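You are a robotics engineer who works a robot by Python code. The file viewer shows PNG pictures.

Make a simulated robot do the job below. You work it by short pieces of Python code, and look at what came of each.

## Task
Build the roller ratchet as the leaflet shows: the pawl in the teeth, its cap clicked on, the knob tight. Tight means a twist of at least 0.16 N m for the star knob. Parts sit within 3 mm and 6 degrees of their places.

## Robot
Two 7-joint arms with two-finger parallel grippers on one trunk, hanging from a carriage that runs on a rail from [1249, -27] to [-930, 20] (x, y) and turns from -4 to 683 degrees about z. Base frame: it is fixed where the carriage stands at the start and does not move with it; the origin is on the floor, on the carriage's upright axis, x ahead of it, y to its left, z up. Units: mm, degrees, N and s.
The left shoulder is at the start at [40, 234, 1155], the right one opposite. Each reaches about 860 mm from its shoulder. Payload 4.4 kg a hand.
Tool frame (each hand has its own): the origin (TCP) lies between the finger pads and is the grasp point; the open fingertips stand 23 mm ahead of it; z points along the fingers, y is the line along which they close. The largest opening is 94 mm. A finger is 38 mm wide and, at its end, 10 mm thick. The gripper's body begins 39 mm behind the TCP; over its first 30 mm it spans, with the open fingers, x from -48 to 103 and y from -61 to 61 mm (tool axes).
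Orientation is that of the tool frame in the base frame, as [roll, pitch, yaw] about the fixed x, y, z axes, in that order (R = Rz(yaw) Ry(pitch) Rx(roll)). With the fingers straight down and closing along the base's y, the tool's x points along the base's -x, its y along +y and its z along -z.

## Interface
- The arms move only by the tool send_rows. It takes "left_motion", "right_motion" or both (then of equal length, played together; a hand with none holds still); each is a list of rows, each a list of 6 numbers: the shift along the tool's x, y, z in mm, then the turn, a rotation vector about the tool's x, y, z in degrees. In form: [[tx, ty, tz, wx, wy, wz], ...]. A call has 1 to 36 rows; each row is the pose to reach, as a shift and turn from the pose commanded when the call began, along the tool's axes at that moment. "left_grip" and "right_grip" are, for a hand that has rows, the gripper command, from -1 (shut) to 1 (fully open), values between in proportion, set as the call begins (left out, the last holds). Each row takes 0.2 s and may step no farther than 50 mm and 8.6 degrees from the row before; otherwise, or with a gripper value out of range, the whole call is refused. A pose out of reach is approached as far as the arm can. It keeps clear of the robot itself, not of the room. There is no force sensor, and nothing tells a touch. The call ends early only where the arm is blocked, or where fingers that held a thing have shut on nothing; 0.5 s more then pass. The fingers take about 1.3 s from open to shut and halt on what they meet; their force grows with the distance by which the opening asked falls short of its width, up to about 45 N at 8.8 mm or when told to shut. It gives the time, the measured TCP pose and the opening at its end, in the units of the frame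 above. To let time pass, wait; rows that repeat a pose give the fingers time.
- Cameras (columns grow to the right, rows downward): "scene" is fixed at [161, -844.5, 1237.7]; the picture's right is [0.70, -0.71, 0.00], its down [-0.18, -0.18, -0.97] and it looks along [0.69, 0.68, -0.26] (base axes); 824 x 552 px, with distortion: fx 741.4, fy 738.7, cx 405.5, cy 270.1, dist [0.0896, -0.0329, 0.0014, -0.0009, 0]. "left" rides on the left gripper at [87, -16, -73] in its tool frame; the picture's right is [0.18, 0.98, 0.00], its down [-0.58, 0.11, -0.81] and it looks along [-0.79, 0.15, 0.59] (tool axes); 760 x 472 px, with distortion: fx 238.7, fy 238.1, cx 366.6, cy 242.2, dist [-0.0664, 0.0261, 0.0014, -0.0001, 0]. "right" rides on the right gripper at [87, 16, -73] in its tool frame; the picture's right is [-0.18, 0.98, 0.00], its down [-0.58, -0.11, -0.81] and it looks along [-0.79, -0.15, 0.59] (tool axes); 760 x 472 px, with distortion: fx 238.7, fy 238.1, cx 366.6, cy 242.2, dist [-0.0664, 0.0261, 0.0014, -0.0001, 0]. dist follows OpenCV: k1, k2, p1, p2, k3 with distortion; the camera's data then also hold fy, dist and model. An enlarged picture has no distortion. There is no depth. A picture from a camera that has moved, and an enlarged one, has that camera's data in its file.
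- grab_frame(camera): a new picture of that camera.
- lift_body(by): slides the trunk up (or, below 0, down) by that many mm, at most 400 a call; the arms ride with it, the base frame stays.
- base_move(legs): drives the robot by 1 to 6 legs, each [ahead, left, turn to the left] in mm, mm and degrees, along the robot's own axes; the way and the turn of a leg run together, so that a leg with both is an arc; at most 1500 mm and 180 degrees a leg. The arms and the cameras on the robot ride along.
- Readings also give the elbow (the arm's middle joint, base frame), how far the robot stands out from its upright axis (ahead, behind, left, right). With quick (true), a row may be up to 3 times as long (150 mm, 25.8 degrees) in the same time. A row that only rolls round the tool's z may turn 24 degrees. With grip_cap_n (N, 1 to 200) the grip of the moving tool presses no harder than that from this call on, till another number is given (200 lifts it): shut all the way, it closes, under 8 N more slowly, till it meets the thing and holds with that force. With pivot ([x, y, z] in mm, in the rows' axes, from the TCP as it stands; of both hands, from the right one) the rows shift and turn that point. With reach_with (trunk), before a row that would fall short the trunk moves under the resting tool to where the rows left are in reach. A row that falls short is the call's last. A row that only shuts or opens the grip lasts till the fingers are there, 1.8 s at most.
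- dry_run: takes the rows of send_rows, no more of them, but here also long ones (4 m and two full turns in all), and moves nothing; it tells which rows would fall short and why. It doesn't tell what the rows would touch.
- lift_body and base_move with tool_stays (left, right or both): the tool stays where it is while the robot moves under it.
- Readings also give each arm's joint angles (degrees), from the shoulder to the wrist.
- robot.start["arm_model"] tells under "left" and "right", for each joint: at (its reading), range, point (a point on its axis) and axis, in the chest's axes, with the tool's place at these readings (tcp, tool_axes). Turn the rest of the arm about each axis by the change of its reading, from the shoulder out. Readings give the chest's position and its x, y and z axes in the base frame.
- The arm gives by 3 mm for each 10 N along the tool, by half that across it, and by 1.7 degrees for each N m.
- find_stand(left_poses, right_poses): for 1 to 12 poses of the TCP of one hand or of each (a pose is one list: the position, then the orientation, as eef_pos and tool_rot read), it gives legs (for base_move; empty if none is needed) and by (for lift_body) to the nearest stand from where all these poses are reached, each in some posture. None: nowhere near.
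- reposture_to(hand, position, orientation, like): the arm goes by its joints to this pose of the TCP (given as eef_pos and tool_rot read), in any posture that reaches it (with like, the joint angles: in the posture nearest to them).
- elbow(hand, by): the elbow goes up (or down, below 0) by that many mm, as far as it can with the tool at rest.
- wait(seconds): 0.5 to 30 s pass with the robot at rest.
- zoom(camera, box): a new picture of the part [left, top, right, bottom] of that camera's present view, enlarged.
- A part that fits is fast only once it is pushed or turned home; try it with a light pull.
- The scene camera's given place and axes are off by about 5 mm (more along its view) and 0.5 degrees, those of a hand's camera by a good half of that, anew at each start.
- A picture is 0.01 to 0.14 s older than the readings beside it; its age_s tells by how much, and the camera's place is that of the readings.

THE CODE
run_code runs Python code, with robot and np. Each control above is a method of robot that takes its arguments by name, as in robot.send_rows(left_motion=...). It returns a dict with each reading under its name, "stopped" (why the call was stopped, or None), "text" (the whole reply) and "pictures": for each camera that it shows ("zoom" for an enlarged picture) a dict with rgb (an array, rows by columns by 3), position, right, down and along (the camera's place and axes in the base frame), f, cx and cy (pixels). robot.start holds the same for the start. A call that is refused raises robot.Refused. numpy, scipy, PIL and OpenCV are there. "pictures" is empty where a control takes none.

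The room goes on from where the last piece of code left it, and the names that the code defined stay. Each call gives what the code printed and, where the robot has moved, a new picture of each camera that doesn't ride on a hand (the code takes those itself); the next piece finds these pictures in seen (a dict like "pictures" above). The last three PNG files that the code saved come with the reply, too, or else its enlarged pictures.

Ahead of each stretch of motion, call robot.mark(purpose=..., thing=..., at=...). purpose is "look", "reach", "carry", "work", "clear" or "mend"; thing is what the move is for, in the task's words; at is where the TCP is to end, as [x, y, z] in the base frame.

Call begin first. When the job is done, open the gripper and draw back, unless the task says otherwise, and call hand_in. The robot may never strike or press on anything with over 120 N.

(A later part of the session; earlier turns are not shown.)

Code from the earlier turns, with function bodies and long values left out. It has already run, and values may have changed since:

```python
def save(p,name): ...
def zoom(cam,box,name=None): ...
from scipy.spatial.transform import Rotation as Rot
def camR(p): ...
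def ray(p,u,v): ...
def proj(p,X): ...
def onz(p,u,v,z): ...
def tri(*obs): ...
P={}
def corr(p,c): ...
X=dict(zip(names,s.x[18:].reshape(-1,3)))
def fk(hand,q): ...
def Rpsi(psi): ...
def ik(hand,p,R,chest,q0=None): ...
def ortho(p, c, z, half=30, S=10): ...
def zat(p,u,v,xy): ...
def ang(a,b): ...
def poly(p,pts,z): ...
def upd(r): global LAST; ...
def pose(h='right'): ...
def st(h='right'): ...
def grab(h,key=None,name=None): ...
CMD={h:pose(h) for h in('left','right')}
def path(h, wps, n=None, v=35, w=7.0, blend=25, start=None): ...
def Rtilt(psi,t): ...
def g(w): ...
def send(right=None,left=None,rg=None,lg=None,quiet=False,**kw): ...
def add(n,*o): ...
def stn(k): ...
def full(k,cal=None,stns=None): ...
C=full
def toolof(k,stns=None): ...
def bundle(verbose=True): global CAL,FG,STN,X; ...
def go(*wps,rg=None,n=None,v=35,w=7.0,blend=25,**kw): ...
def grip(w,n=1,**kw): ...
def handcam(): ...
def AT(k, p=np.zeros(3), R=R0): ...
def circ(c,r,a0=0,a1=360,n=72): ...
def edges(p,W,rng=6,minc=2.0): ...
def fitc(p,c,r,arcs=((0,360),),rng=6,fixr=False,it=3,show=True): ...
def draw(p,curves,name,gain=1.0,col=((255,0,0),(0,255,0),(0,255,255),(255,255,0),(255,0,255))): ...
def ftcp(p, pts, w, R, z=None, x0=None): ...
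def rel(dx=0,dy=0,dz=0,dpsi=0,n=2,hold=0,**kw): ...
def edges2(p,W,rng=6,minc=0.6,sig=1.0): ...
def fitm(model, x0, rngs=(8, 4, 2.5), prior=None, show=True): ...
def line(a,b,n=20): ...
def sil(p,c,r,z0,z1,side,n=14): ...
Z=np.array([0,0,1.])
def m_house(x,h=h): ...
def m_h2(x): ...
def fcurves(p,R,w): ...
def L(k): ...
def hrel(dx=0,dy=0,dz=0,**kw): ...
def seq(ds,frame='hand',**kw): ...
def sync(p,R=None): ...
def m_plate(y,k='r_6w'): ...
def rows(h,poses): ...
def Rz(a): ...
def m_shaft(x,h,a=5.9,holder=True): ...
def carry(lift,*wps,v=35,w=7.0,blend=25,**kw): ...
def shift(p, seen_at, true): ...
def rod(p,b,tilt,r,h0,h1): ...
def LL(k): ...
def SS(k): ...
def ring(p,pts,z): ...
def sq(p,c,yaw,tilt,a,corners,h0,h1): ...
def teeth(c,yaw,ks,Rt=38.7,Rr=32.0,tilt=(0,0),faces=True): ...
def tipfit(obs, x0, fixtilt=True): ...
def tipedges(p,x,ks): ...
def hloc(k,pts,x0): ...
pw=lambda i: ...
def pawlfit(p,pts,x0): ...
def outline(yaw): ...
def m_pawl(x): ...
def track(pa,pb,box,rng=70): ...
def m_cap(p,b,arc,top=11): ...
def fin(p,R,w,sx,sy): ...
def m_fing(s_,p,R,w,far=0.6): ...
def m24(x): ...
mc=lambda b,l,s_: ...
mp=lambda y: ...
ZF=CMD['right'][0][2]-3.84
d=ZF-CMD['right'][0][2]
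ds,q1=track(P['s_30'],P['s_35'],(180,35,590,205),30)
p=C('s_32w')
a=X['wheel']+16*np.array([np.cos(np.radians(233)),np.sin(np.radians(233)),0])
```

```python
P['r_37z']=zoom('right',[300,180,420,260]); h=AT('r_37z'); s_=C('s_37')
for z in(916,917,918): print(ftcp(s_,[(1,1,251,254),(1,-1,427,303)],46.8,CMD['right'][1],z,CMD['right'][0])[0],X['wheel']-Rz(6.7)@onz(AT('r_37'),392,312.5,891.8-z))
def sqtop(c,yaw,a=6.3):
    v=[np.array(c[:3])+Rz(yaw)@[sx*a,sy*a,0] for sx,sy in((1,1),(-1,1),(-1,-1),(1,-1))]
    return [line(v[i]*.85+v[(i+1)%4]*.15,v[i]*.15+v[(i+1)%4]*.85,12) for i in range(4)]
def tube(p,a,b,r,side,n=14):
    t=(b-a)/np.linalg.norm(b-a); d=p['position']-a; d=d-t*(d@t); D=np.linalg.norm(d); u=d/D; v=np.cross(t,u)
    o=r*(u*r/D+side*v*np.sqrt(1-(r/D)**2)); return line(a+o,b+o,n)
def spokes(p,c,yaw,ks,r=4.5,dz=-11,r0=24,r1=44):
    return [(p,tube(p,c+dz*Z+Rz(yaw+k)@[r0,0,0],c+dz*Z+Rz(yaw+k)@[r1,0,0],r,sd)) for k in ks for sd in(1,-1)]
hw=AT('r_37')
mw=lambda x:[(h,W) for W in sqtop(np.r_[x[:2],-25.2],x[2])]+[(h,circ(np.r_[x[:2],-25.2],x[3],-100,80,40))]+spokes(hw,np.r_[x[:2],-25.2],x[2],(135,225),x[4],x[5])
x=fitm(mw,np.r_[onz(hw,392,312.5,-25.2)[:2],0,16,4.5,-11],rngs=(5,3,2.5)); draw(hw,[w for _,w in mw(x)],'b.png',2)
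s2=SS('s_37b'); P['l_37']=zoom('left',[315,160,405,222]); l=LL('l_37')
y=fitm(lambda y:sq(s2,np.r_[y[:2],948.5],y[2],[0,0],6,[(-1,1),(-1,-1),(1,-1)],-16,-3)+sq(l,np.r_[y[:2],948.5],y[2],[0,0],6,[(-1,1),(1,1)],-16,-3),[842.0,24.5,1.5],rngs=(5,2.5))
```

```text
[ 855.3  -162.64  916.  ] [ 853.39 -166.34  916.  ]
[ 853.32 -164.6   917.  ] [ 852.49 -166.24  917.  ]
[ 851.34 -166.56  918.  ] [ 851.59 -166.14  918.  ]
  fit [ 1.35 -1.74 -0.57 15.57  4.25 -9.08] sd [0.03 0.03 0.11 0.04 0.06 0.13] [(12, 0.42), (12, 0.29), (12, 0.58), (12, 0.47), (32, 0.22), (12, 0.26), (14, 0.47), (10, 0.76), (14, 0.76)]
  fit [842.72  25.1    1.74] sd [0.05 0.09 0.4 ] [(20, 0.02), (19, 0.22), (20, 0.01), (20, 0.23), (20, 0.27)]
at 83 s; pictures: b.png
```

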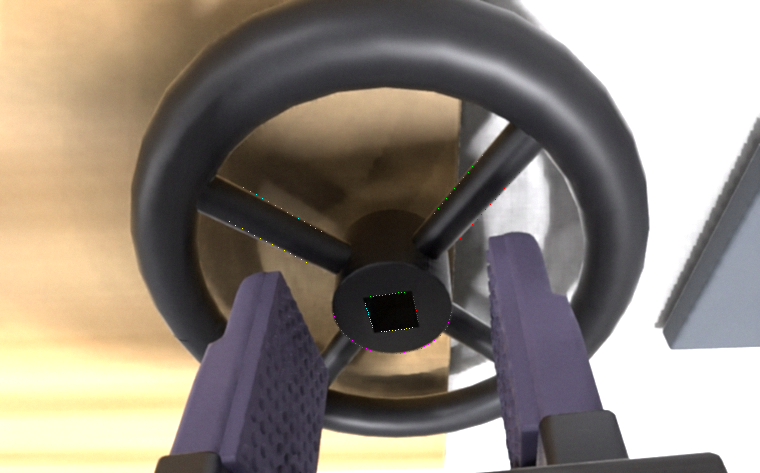

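```python
sync([851.9,-166.1,917.7])
seq([(1.1,-1.1,-4.5,-0.3),(1.9,-1.7,-8.4,-0.5)])
P['s_38']=zoom('scene',[365,290,460,353]); draw(C('s_38'),[],'a.png',2)
P['r_38']=zoom('right',[215,50,495,270]); P['r_38z']=zoom('right',[300,180,420,260]); draw(AT('r_38'),[],'b.png',1.8)
P['l_38']=zoom('left',[315,160,405,222],'c.png')
P['s_38w']=zoom('scene',[350,280,480,365]); print(track(P['s_37'],P['s_38w'],(425,40,600,170),60))
```

```text
right t 83.2 pos [ 858.1 -167.4  908.7] psi 6.30 lean [-0.11  0.09] w 46.8 q [70.8, 39.0, -101.6, 108.3, -112.5, 72.9, -112.1] stopped None
   meas-cmd [ 4.11  0.17 -0.6 ] [0.09 0.11 0.1 ]
(array([15.69,  4.99]), np.float32(0.8012627))
at 83 s; pictures: scene, a.png, b.png, c.png
```

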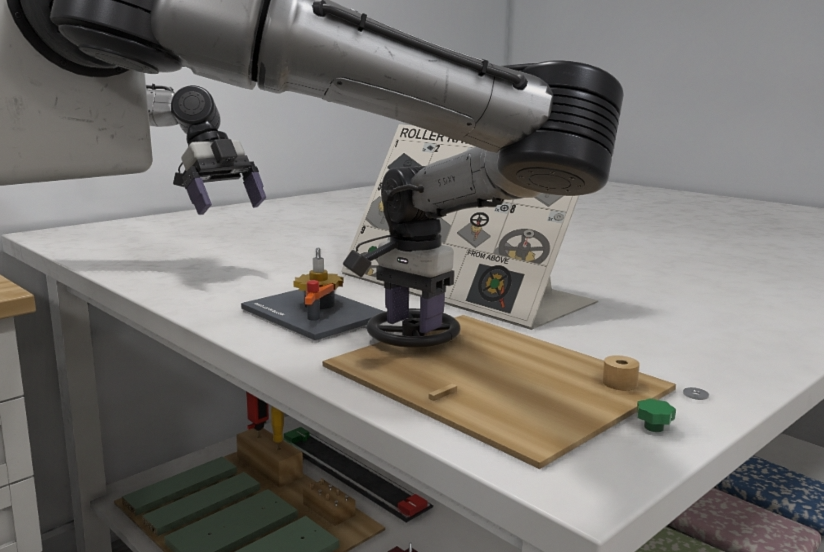

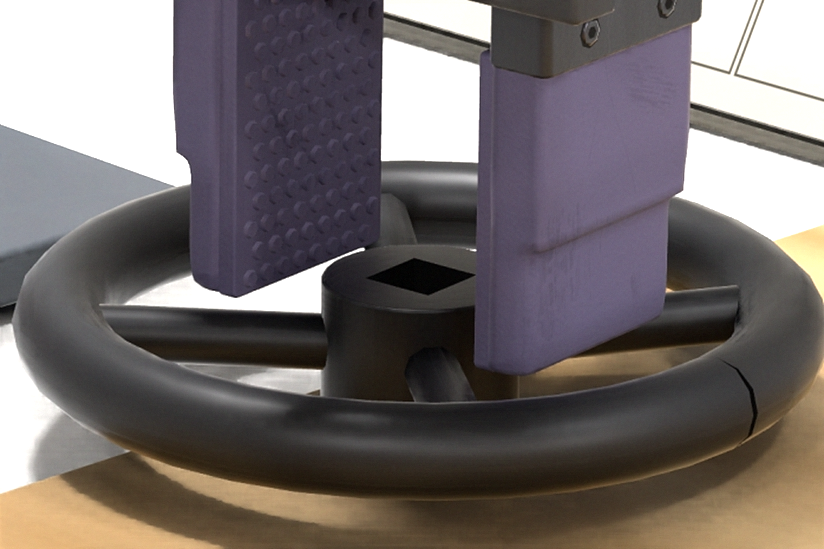

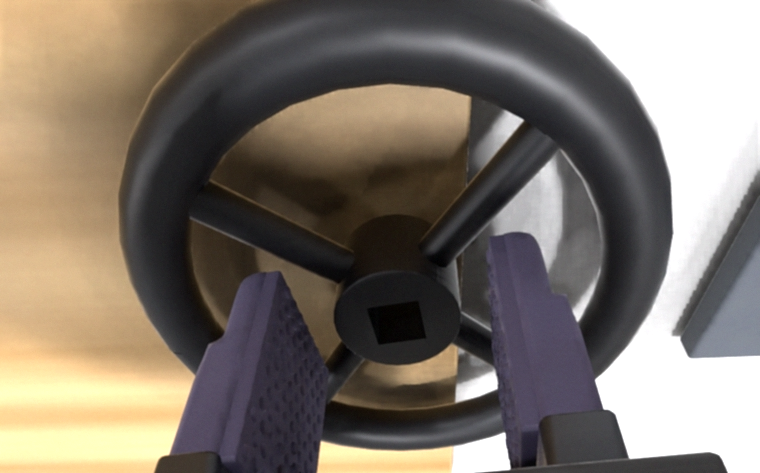

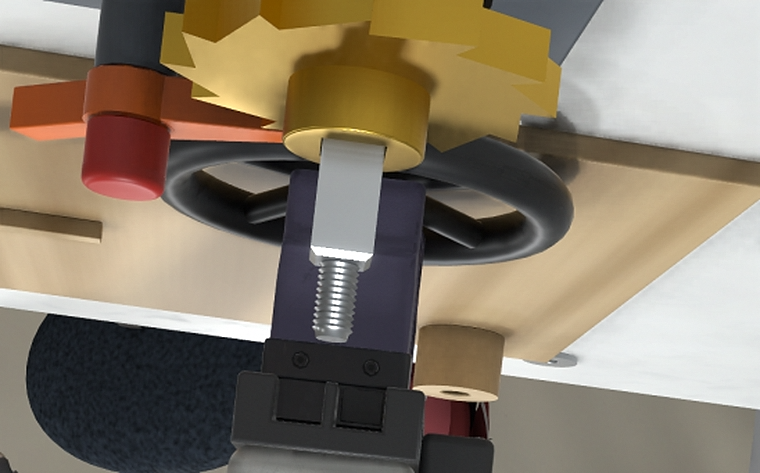

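```python
s_=C('s_38')
for z in(909,910,911): print(ftcp(s_,[(1,1,236,298),(-1,1,380,242),(1,-1,474,364)],46.8,CMD['right'][1],z,CMD['right'][0])[0],X['wheel']-Rz(6.2)@onz(AT('r_38'),397,323,891.8-z))
c=X['wheel']
x=fitm(lambda x:spokes(s_,c,x[0],(135,),x[1],x[2],22,40)+spokes(C('s_32w'),c,x[0],(135,-45),x[1],x[2],22,38),[6.2,4.5,-10.5],rngs=(6,3,2.5))
```

```text
[ 857.16 -165.8   909.  ] [ 856.17 -167.97  909.  ]
[ 855.19 -167.74  910.  ] [ 855.23 -167.87  910.  ]
[ 853.21 -169.68  911.  ] [ 854.29 -167.77  911.  ]
  fit [ 7.03  4.45 -9.58] sd [0.37 0.06 0.07] [(8, 0.78), (7, 1.24), (8, 0.87), (7, 0.83), (10, 0.88), (10, 1.0)]
at 83 s; pictures: none, as the robot has not moved
```

```python
sync([855.2,-167.8,910.0])
seq([(-0.7,0,-0.3)],frame='w',rg=0)
P['s_39']=zoom('scene',[350,280,480,365],'a.png')
P['r_39']=zoom('right',[215,50,495,270]); P['r_39z']=zoom('right',[300,180,420,260])
h=AT('r_39z'); hw=AT('r_39')
def m_hw(x,h,hw,z=-18.0): 
    c=np.r_[x[:2],z]; return [(h,W) for W in sqtop(c,x[2])]+[(h,circ(c,15.7,-60,50,30))]+spokes(hw,c,x[2],(135,225),4.3,-9.2)
xh=fitm(lambda x:m_hw(x,h,hw),[-0.5,0,0],rngs=(8,4,2.5)); draw(hw,[w for _,w in m_hw(xh,h,hw)],'b.png',2)
```

```text
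right t 84.2 pos [ 856.5 -166.7  908.2] psi 6.30 lean [-0.01  0.1 ] w 30.5 q [70.7, 39.0, -101.7, 108.5, -112.6, 72.9, -112.0] stopped None
   meas-cmd [ 2.   1.1 -1.5] [0.1  0.01 0.1 ]
  fit [-1.23  0.01  2.36] sd [0.03 0.02 0.11] [(12, 0.07), (12, 0.5), (2, 2.18), (12, 1.23), (28, 0.2), (10, 0.63), (14, 0.51), (11, 0.99), (11, 0.74)]
at 84 s; pictures: scene, a.png, b.png
```

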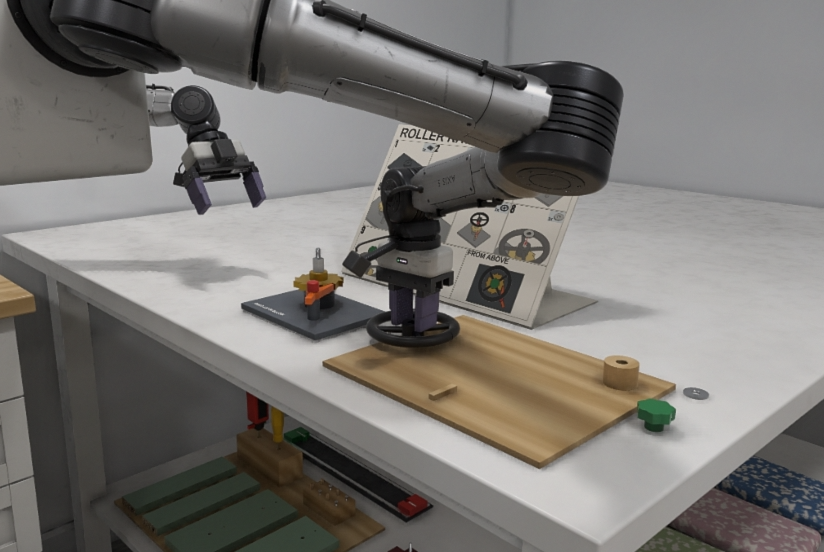

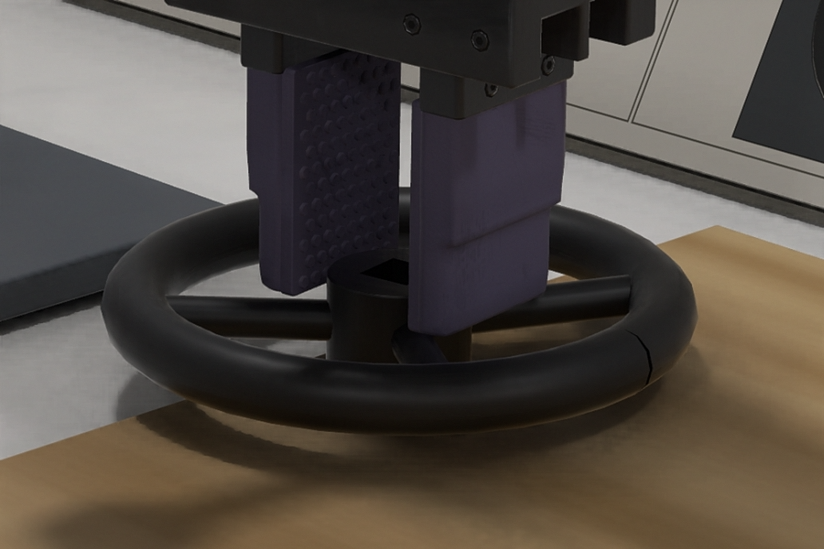

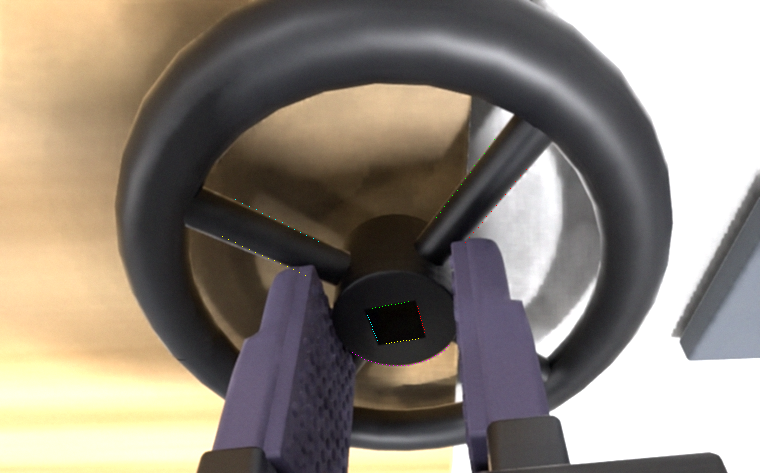

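```python
robot.mark(purpose='carry',thing='handwheel',at=[844,25,968])
carry([4,14],[854.5,-167.8,1030,5],[844.5,24.9,1042,-0.8],[844.5,24.9,1014,-0.8],blend=24,v=30)
P['s_40']=zoom('scene',[260,200,380,280],'a.png')
P['r_40']=zoom('right',[215,50,495,270]); P['r_40z']=zoom('right',[300,180,420,260]); draw(AT('r_40'),[],'b.png',1.8)
P['l_40']=zoom('left',[290,170,420,251],'c.png')
```

```text
right t 87.6 pos [ 845.3   26.5 1010.3] psi -0.80 lean [-0.3  0. ] w 30.3 q [78.8, 12.9, -95.5, 102.9, -102.2, 84.8, -88.3] stopped None
   meas-cmd [ 0.8  1.6 -3.7] [ 0.   0.3 -0. ]
at 88 s; pictures: scene, a.png, b.png, c.png
```

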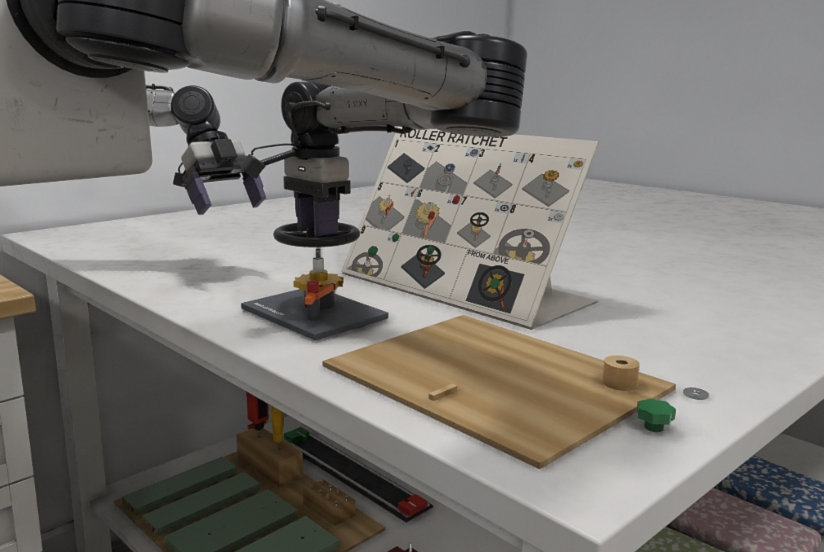

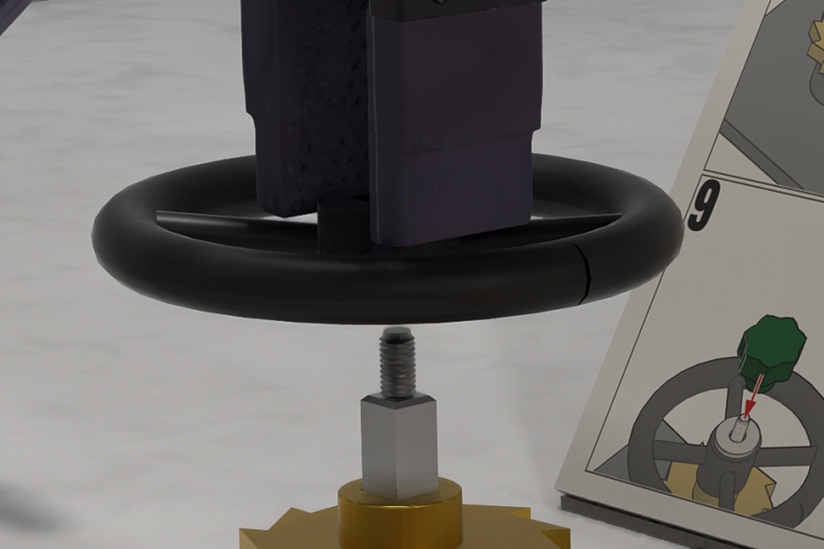

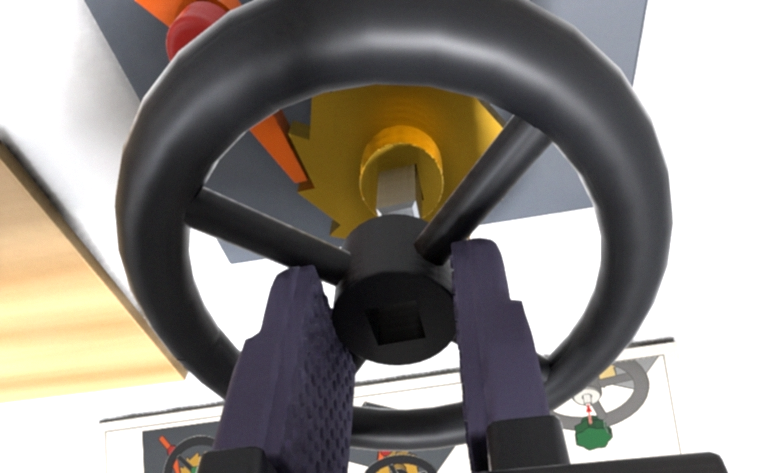

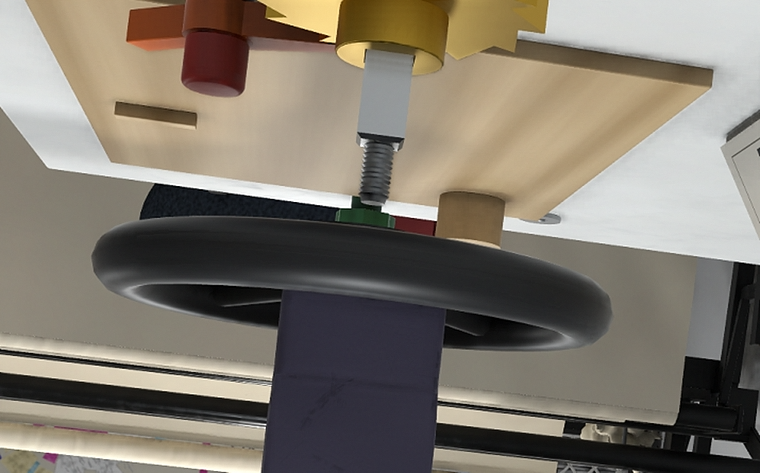

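```python
def torus(p,c,tilt,R,r,a0,a1,side,n=40):
    M=Rot.from_euler('xy',tilt,degrees=True).as_matrix(); d0=p['position']-c; az=np.arctan2(d0[1],d0[0])
    a=az+np.radians(np.linspace(a0,a1,n)); e=np.stack([np.cos(a),np.sin(a),0*a],1)@M.T; t=np.stack([-np.sin(a),np.cos(a),0*a],1)@M.T
    q=c+R*e; d=p['position']-q; d=d-t*(d*t).sum(1)[:,None]; D=np.linalg.norm(d,axis=1)[:,None]; u=d/D; v=np.cross(t,u)
    return q+r*(u*r/D+side*v*np.sqrt(1-(r/D)**2))
def m_tor(x,cams):
    return [(p,torus(p,x[:3],x[3:5],x[5],x[6],a0,a1,1,n)) for p in cams for a0,a1,n in((-130,-65,50),(-65,65,40),(65,130,50))]
s_=SS('s_40'); l=LL('l_40')
b,e=tri((s_,388,235),(l,352,285)); print(b,e)
xt=fitm(lambda x:m_tor(x,(s_,l)),np.r_[b,0,0,58,7.5],rngs=(8,4,2.5))
draw(s_,[w for p,w in m_tor(xt,(s_,))],'a.png'); draw(l,[w for p,w in m_tor(xt,(l,))],'c.png')
y=fitm(lambda y:sq(s_,np.r_[y[:2],948.5],y[2],[0,0],6,[(-1,1),(-1,-1),(1,-1)],-16,-3)+sq(l,np.r_[y[:2],948.5],y[2],[0,0],6,[(-1,1),(1,1)],-16,-3),[842.7,25,1.5],rngs=(4,2.5))
print('offset',y[:2]-xt[:2])
h=AT('r_40z'); hw=AT('r_40')
xh=fitm(lambda x:m_hw(x,h,hw),xh,rngs=(5,4,2.5))
fitm(lambda x:spokes(hw,np.r_[xh[:2],-18],x[0],(135,225),x[1],x[2]),[2.4,4.3,-9.2],rngs=(4,2.5))
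zh=xt[2]+28.5
print('plate edge in hand',ang(onz(hw,230,262,873-zh),onz(hw,590,206,873-zh)))
```

```text
[840.19  24.27 985.83] [0.34, 0.34]
code74:6: RuntimeWarning: invalid value encountered in sqrt
  return q+r*(u*r/D+side*v*np.sqrt(1-(r/D)**2))
  fit [840.87  24.32 987.13  -0.01   0.28  57.67   7.26] sd [0.07 0.1  0.03 0.04 0.04 0.08 0.05] [(50, 0.24), (40, 0.25), (50, 0.3), (39, 0.81), (27, 1.01), (36, 0.45)]
  fit [842.81  25.28   1.42] sd [0.06 0.11 0.42] [(20, 0.01), (20, 0.02), (20, 0.01), (20, 0.01), (20, 0.01)]
offset [1.93 0.96]
  fit [-1.17 -0.19  2.32] sd [0.04 0.03 0.12] [(1, 0.44), (11, 1.25), (12, 0.16), (12, 0.76), (30, 0.35), (13, 0.61), (14, 0.59), (10, 0.77), (11, 0.59)]
  fit [ 2.41  4.22 -8.99] sd [0.11 0.06 0.11] [(13, 0.66), (14, 0.45), (12, 0.87), (11, 0.43)]
plate edge in hand 89.3064434119428
at 88 s; pictures: a.png, c.png
```

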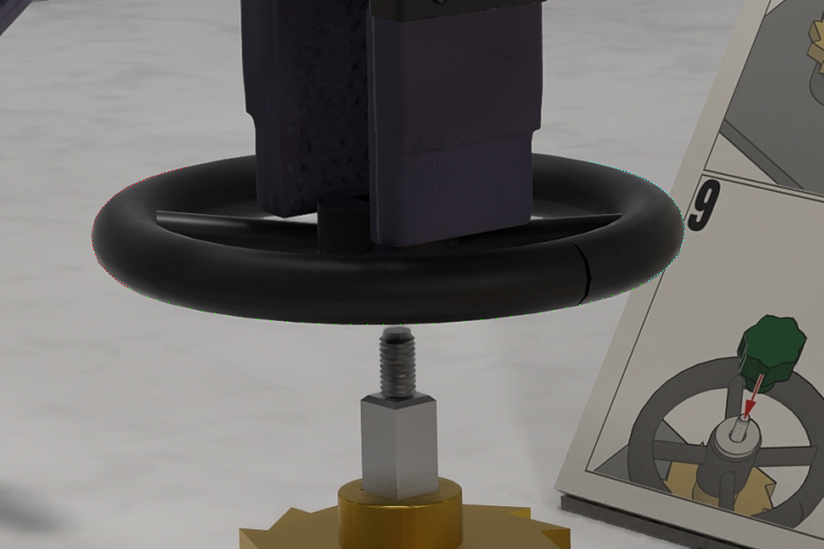

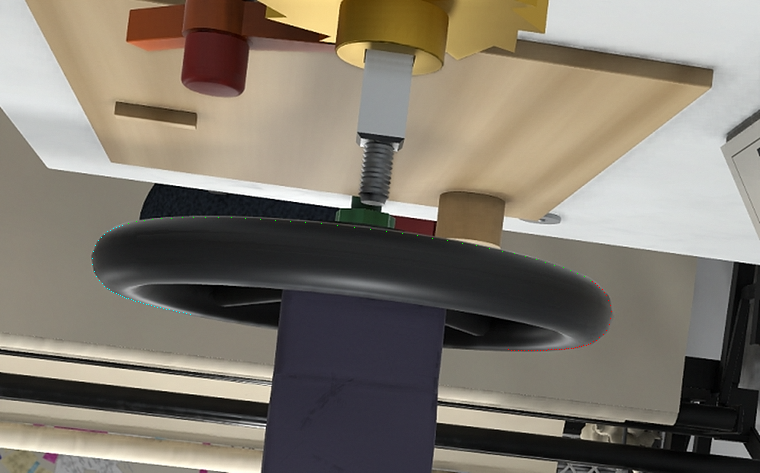

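```python
x0=fitm(lambda x:m_tor(np.r_[X['wheel'][:2],x[0],0,0,57.67,7.26],(C('s_32w'),)),[882.3],rngs=(8,4,2.5)); HB=x0[0]-869.05; print('rim over hub bottom',HB)
assert 11<HB<15
sync([xt[0]+1.2,xt[1]+0.1,xt[2]+27.5])
d=951.5-(xt[2]-HB); print(d)
seq([(1.0,0.5,-4),(1.7,0.9,-11),(1.7,0.9,d+4),(1.7,0.9,d)],frame='w')
P['s_41']=zoom('scene',[260,215,380,295],'a.png'); P['l_41']=zoom('left',[290,160,420,241],'c.png')
s_=SS('s_41'); l=LL('l_41')
xt2=fitm(lambda x:m_tor(np.r_[x,57.67,7.26],(s_,l)),np.r_[xt[:3]+[1.7,.9,d],0,0.2],rngs=(10,5,2.5))
y2=fitm(lambda y:[(p,sil(p,np.r_[y,0],14,917,923,sd)) for p in(s_,l) for sd in(1,-1)],[842.7,25],rngs=(4,2.5))
print('offset',y[:2]-xt2[:2],y2-xt2[:2])
```

```text
fit [884.19] sd [0.04] [(38, 0.54), (34, 0.5), (37, 0.46)]
rim over hub bottom 15.143462478378638
Traceback (most recent call last):
  File "code75", line 3, in <module>
    assert 11<HB<15
           ^^^^^^^^
AssertionError
at 88 s; pictures: none, as the robot has not moved
```

```python
sync([xt[0]+1.2,xt[1]+0.1,xt[2]+25.6])
d=951.5-(xt[2]-HB); print(d)
seq([(1.0,0.5,-4),(1.7,0.9,-10),(1.7,0.9,d+4),(1.7,0.9,d)],frame='w')
P['s_41']=zoom('scene',[260,215,380,295],'a.png'); P['l_41']=zoom('left',[290,160,420,241],'c.png')
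s_=SS('s_41'); l=LL('l_41')
xt2=fitm(lambda x:m_tor(np.r_[x,57.67,7.26],(s_,l)),np.r_[xt[:3]+[1.7,.9,d],0,0.2],rngs=(10,5,2.5))
y2=fitm(lambda y:[(p,sil(p,np.r_[y,0],14,917,923,sd)) for p in(s_,l) for sd in(1,-1)],[842.7,25],rngs=(4,2.5))
print('offset',y[:2]-xt2[:2],y2-xt2[:2])
```

```text
-20.488562693864083
right t 88.6 pos [845.3  26.3 991.4] psi -0.80 lean [-0.3  0. ] w 30.3 q [77.2, 12.7, -96.7, 101.5, -104.0, 83.3, -89.0] stopped None
   meas-cmd [ 1.53  0.98 -0.84] [ 0.   0.3 -0. ]
  fit [842.55  24.19 967.52  -0.15   0.29] sd [0.05 0.07 0.02 0.04 0.03] [(50, 0.27), (40, 0.25), (50, 0.15), (43, 0.9), (39, 0.49), (50, 0.25)]
  fit [842.67  25.48] sd [0.06 0.11] [(14, 0.07), (2, 0.8), (14, 0.27), (14, 0.25)]
offset [0.25 1.09] [0.12 1.29]
at 89 s; pictures: scene, a.png, c.png
```

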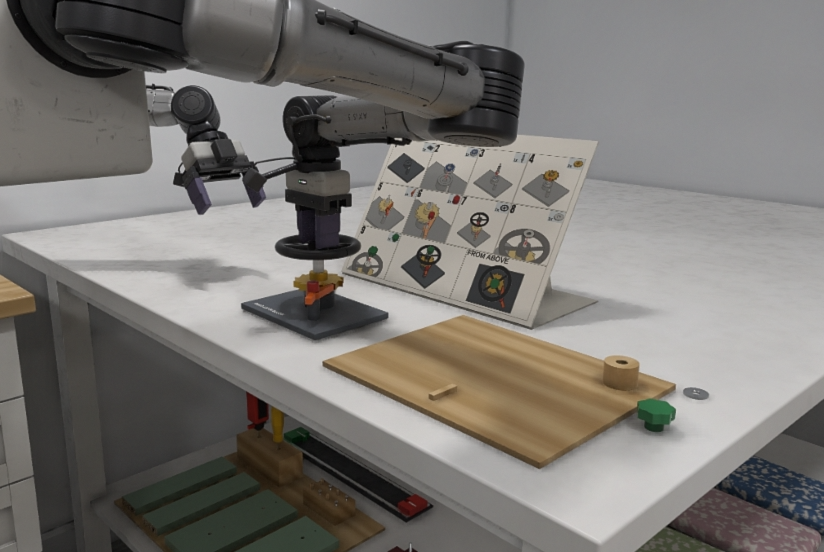

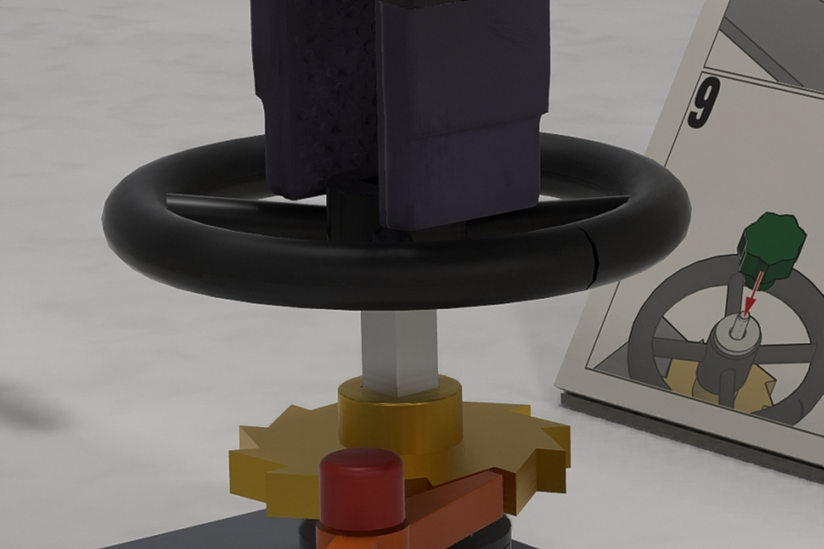

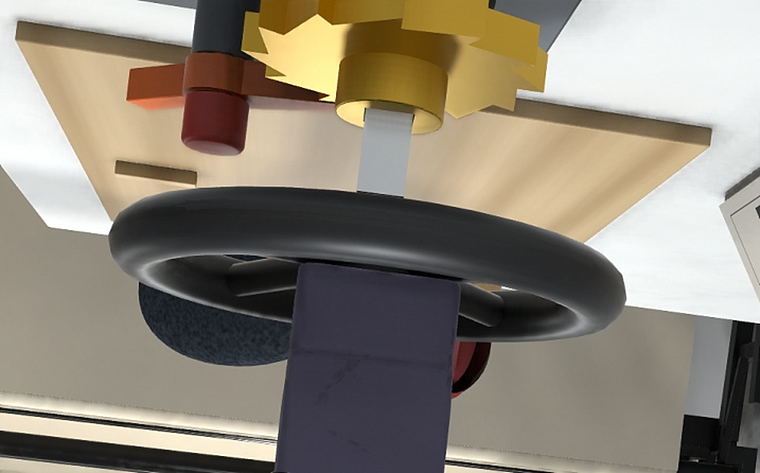

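```python
sync([xt2[0]+1.2,xt2[1]+0.1,xt2[2]+25.6]); z0=pose()[0][2]
seq([(0.2,0.8,-1.5),(0.2,0.8,-3.5),(0.2,0.8,-6.5),(0.2,0.8,-11)],frame='w')
dz=z0-pose()[0][2]; print('went down',dz)
if dz>7.5:
    seq([(0,0,-5),(0,0,-10),(0,0,-14),(0,0,-17)],frame='w')
P['s_42']=zoom('scene',[260,225,380,305],'a.png'); P['l_42']=zoom('left',[290,150,420,231],'c.png')
P['r_42']=zoom('right',[215,50,495,270]); draw(AT('r_42'),[],'b.png',1.8)
s_=SS('s_42'); l=LL('l_42')
xt3=fitm(lambda x:m_tor(np.r_[x,57.67,7.26],(s_,l)),[842.7,25.1,942.4,0,0.2],rngs=(10,5,2.5))
```

```text
right t 89.7 pos [849.2  27.3 980.8] psi -0.70 lean [-0.3  0. ] w 30.3 q [76.4, 12.4, -97.4, 100.4, -104.8, 82.5, -89.5] stopped None
   meas-cmd [ 5.25  2.21 -1.32] [0.  0.3 0.1]
went down 10.600000000000023
right t 90.7 pos [849.1  28.7 966.2] psi -0.80 lean [-0.2 -0.1] w 30.3 q [75.2, 12.2, -98.3, 99.5, -106.1, 81.4, -89.8] stopped None
   meas-cmd [5.15 3.61 1.08] [-0.1  0.2  0. ]
  fit [843.56  25.49 942.1   -0.13   0.23] sd [0.05 0.08 0.03 0.05 0.04] [(50, 0.26), (38, 0.33), (39, 0.41), (49, 0.42), (36, 1.18), (48, 0.34)]
at 91 s; pictures: scene, a.png, c.png, b.png
```

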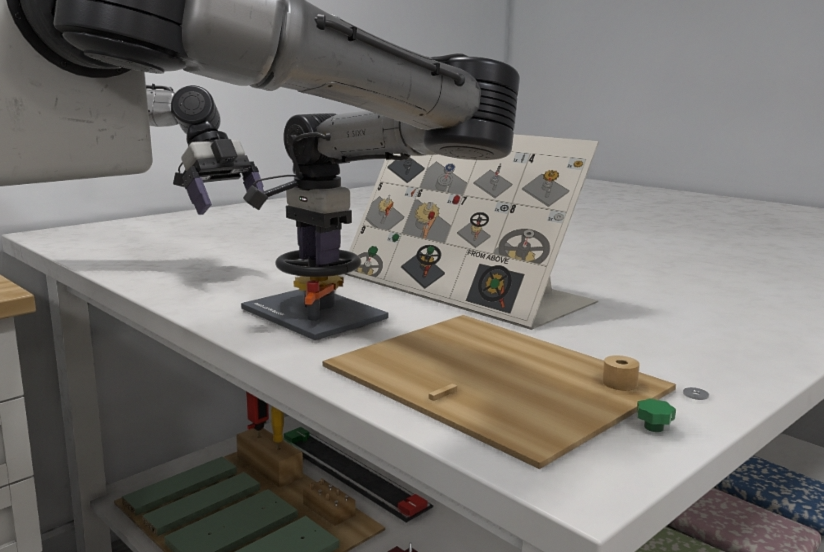

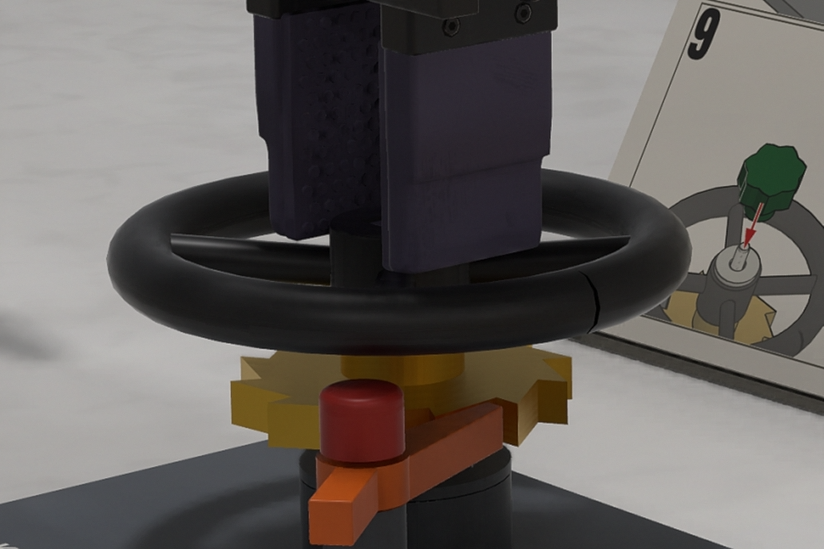

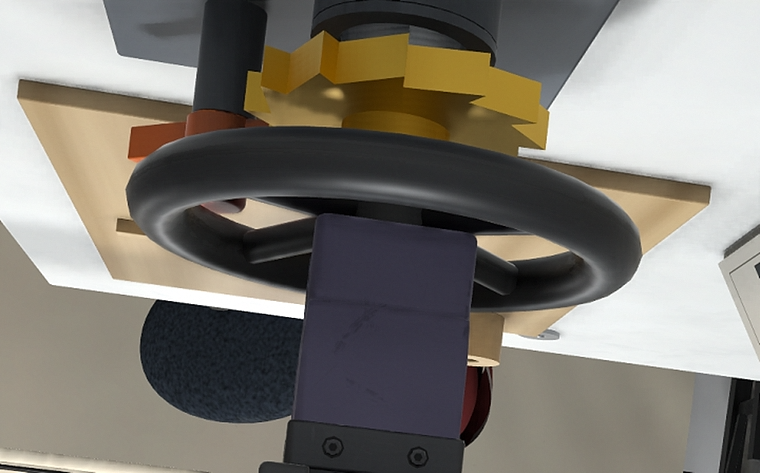

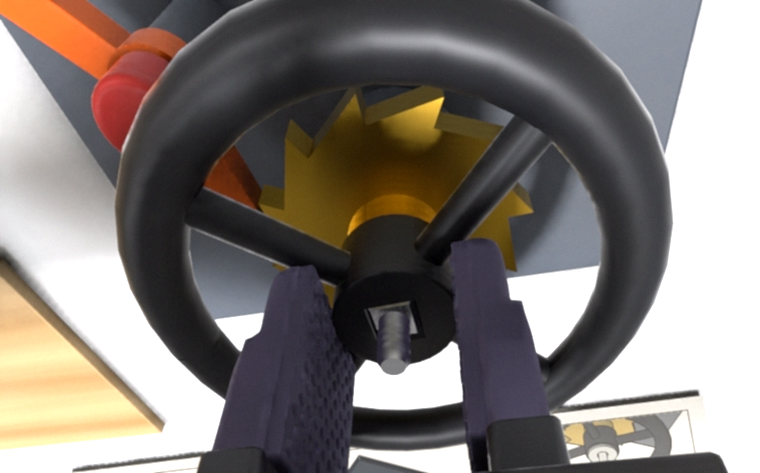

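```python
robot.mark(purpose='clear',thing='handwheel',at=[844,25,1010])
seq([(0,0,2),(0,0,3.2),(0,0,4)],frame='w',rg=46)
sync([844.6,25.4,969])
robot.mark(purpose='reach',thing='washer',at=[974,-516,885])
go([844.6,25.4,1020,-0.8],[972,-519,965,-91.4],[972,-519,898,-91.4],blend=26)
P['s_43']=zoom('scene',[640,345,750,420],'a.png')
P['r_43']=zoom('right',[255,90,475,265],'b.png')
P['l_43']=zoom('left',[340,175,430,231],'c.png')
```

```text
right t 91.7 pos [848.1  27.7 967.9] psi -0.80 lean [-0.2 -0.1] w 46.3 q [75.4, 12.2, -98.2, 99.6, -106.0, 81.6, -89.7] stopped None
   meas-cmd [ 4.15  2.61 -1.22] [-0.1  0.2  0. ]
right t 96.6 pos [ 978.5 -515.9  896.8] psi -91.20 lean [-0.  -0.2] w 46.3 q [66.7, 54.3, -90.1, 62.5, -93.6, 66.8, -79.9] stopped None
   meas-cmd [ 6.5  3.1 -1.2] [-0.2  0.   0.2]
at 97 s; pictures: scene, a.png, b.png, c.png
```

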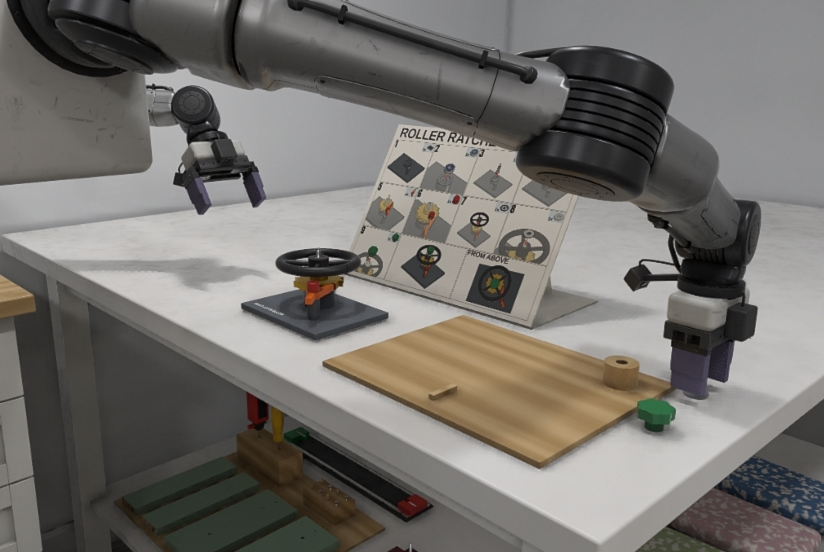

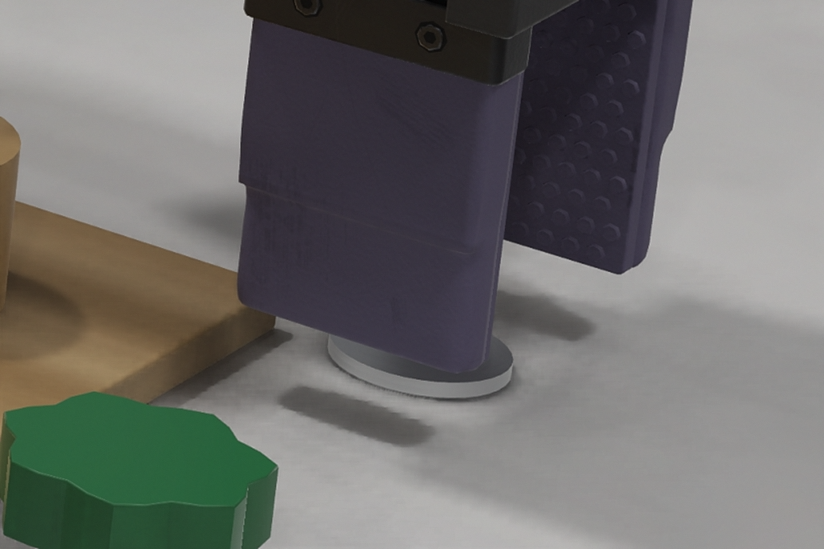

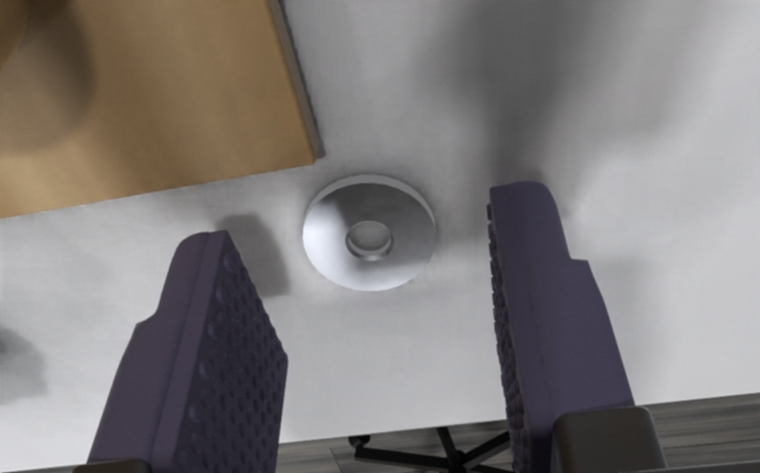

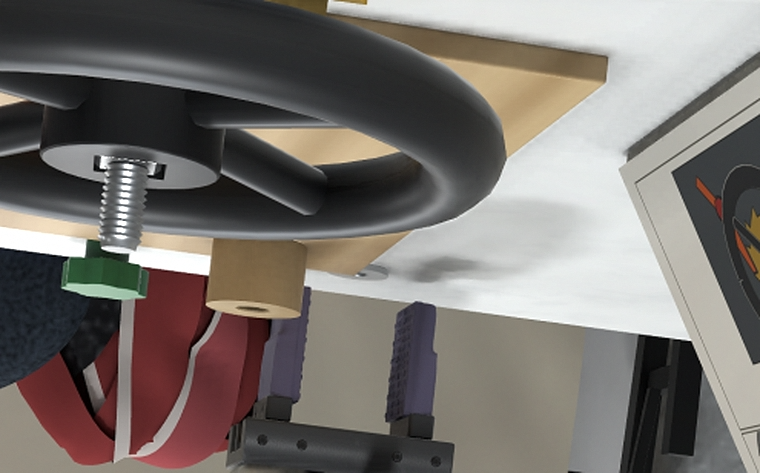

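```python
wc,wr=fitc(C('s_shaft'),X['washer'],14.4,rng=3)
h=AT('r_43')
for z in(896,897,898,899):
    c,r_=fitc(h,onz(h,369,241,864.04-z),14.3,arcs=((-110,70),),rng=4,show=False)
    print(z,c,round(r_,2),wc-Rz(-91.3)@c,ftcp(C('s_43'),[(-1,1,621,275),(-1,-1,489,354)],46.3,CMD['right'][1],z,CMD['right'][0]),'board corner',onz(h,314,165,869.05-z))
```

```text
circle [ 974.   -513.29  864.04] r 13.88 n 90 med 0.00
896 [ -3.92  -0.48 -31.96] 13.78 [ 974.39 -517.22  896.  ] (array([ 981.27, -512.99,  896.  ]), array([ 1.17, -3.4 , -1.13,  3.09])) board corner [-25.76  -5.75 -26.95]
897 [ -3.15  -0.65 -32.96] 13.91 [ 974.58 -516.45  897.  ] (array([ 979.  , -513.84,  897.  ]), array([ 1.36, -3.52, -1.31,  3.2 ])) board corner [-25.17  -5.99 -27.95]
898 [ -2.37  -0.83 -33.96] 14.04 [ 974.77 -515.68  898.  ] (array([ 976.74, -514.7 ,  898.  ]), array([ 1.55, -3.65, -1.49,  3.31])) board corner [-24.57  -6.23 -28.95]
899 [ -1.59  -1.   -34.96] 14.18 [ 974.97 -514.91  899.  ] (array([ 974.47, -515.55,  899.  ]), array([ 1.74, -3.78, -1.68,  3.42])) board corner [-23.98  -6.47 -29.95]
at 97 s; pictures: none, as the robot has not moved
```

```python
sync([974.8,-515.7,898])
seq([(-0.5,-0.5,-7),(-0.8,-0.8,-12),(-0.8,-0.8,-14.3)],rg=40)
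P['s_44']=zoom('scene',[640,345,750,420],'a.png')
P['r_44']=zoom('right',[255,90,475,265],'b.png')
h=AT('r_44')
for z in(884,885,886,887):
    c,r_=fitc(h,[-1.6+(z-884.5)*.9,0,864.04-z],14,arcs=((-110,70),),rng=8,show=False); print(z,c,round(r_,2))
```

```text
right t 98.0 pos [ 979.1 -514.   883.3] psi -91.20 lean [-0.  -0.1] w 40.2 q [65.3, 53.2, -90.1, 60.7, -93.5, 65.5, -80.5] stopped None
   meas-cmd [ 5.08  0.88 -0.4 ] [-0.1  0.   0.2]
884 [ -0.72  -1.   -19.96] 14.11
885 [  0.21  -1.22 -20.96] 14.26
886 [  1.08  -1.41 -21.96] 14.42
887 [  1.99  -1.62 -22.96] 14.58
at 98 s; pictures: scene, a.png, b.png
```

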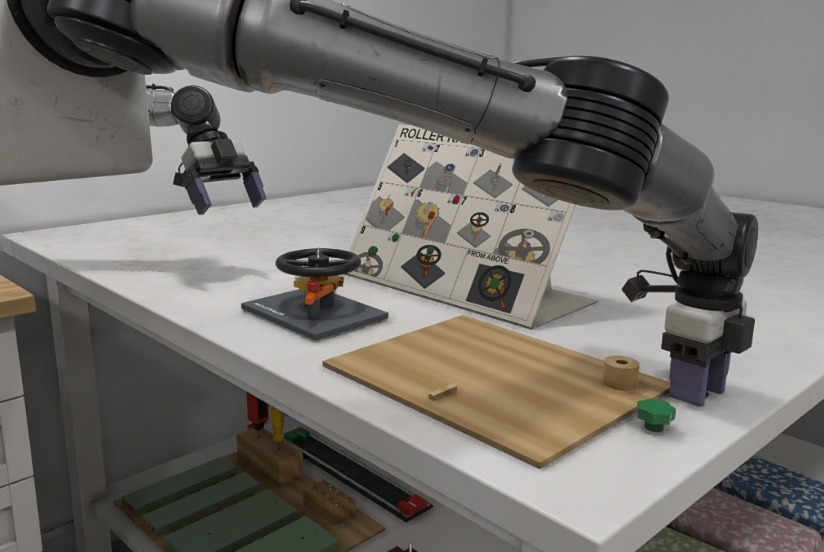

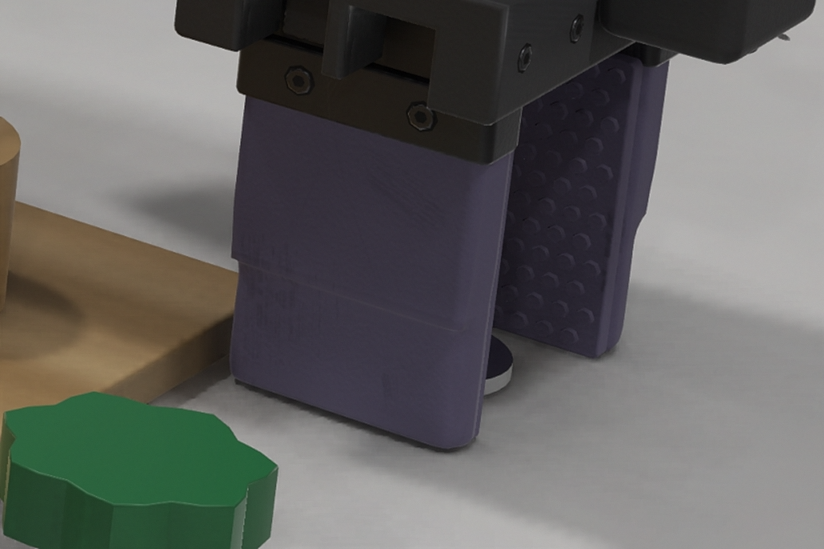

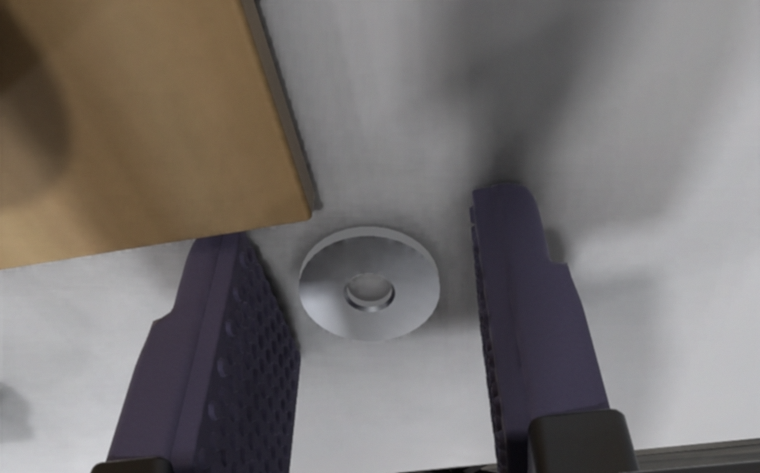

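```python
grip(0,grip_cap_n=18)
P['s_45']=zoom('scene',[640,345,750,420],'a.png')
P['r_45']=zoom('right',[255,90,475,265],'b.png')
h=AT('r_45'); wh,r_=fitc(h,[-0.7,0,-20],14.1,arcs=((-60,50),),rng=8,fixr=True)
```

```text
right t 99.4 pos [ 978.9 -513.6  883. ] psi -91.30 lean [ 0.1 -0. ] w 26.9 q [65.3, 53.3, -90.1, 60.7, -93.4, 65.4, -80.6] stopped None
   meas-cmd [ 4.88  1.28 -0.7 ] [-0.  -0.1  0.1]
   circle [ -1.78  -0.14 -20.  ] r 14.10 n 27 med 0.05
at 99 s; pictures: scene, a.png, b.png
```

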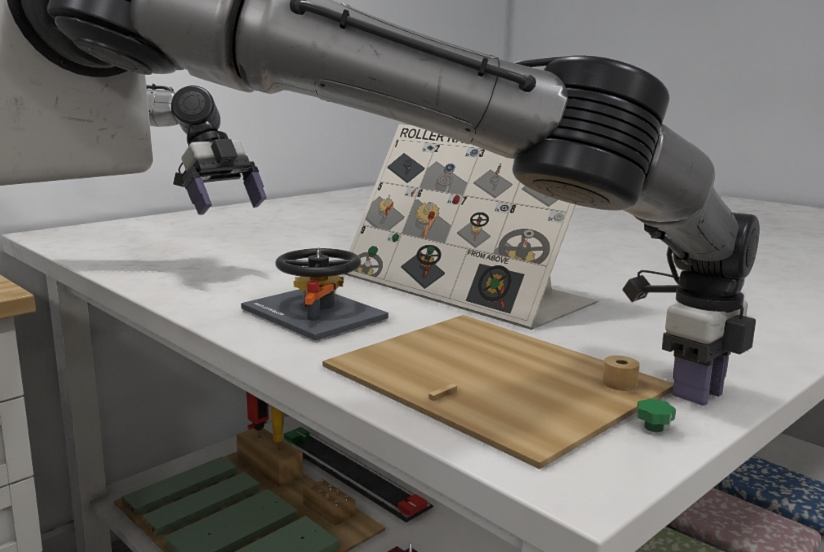

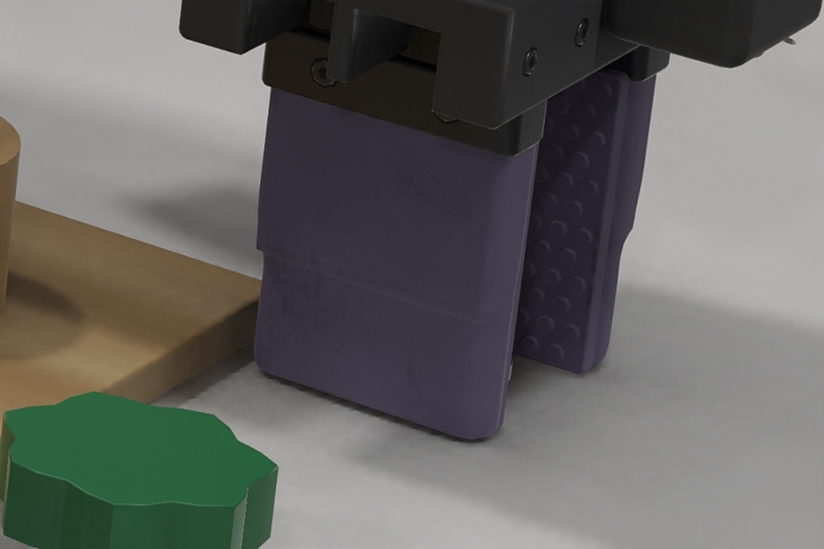

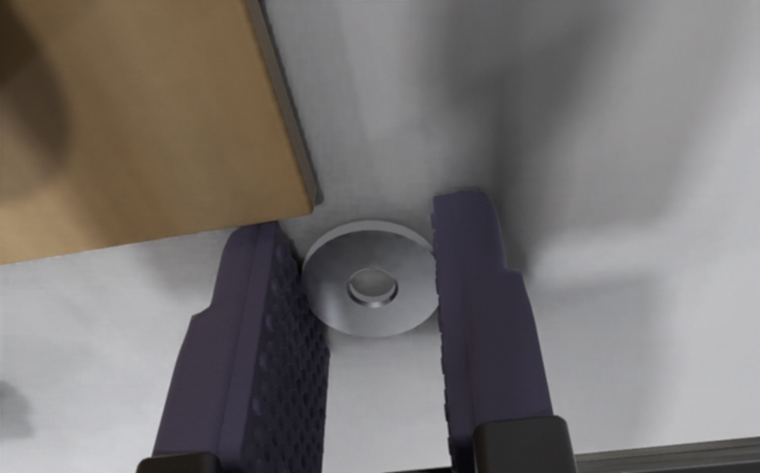

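```python
sync([974.7,-515,884])
robot.mark(purpose='carry',thing='washer',at=[843,23,974])
carry([4,14],[974.7,-515,965,-91.4],[845,26,1022,-91.4],[845,26,996,-91.4],blend=22)
P['s_46']=zoom('scene',[275,220,365,280],'a.png')
P['r_46']=zoom('right',[285,135,435,230],'b.png')
P['l_46']=zoom('left',[315,180,395,230],'c.png')
```

```text
right t 104.5 pos [842.8  25.4 994.9] psi -91.30 lean [ 0.1 -0. ] w 26.9 q [74.5, 13.2, -93.5, 102.6, -106.3, 86.5, 1.5] stopped None
   meas-cmd [-2.2 -0.6 -1.1] [-0.  -0.1  0.1]
at 104 s; pictures: scene, a.png, b.png, c.png
```

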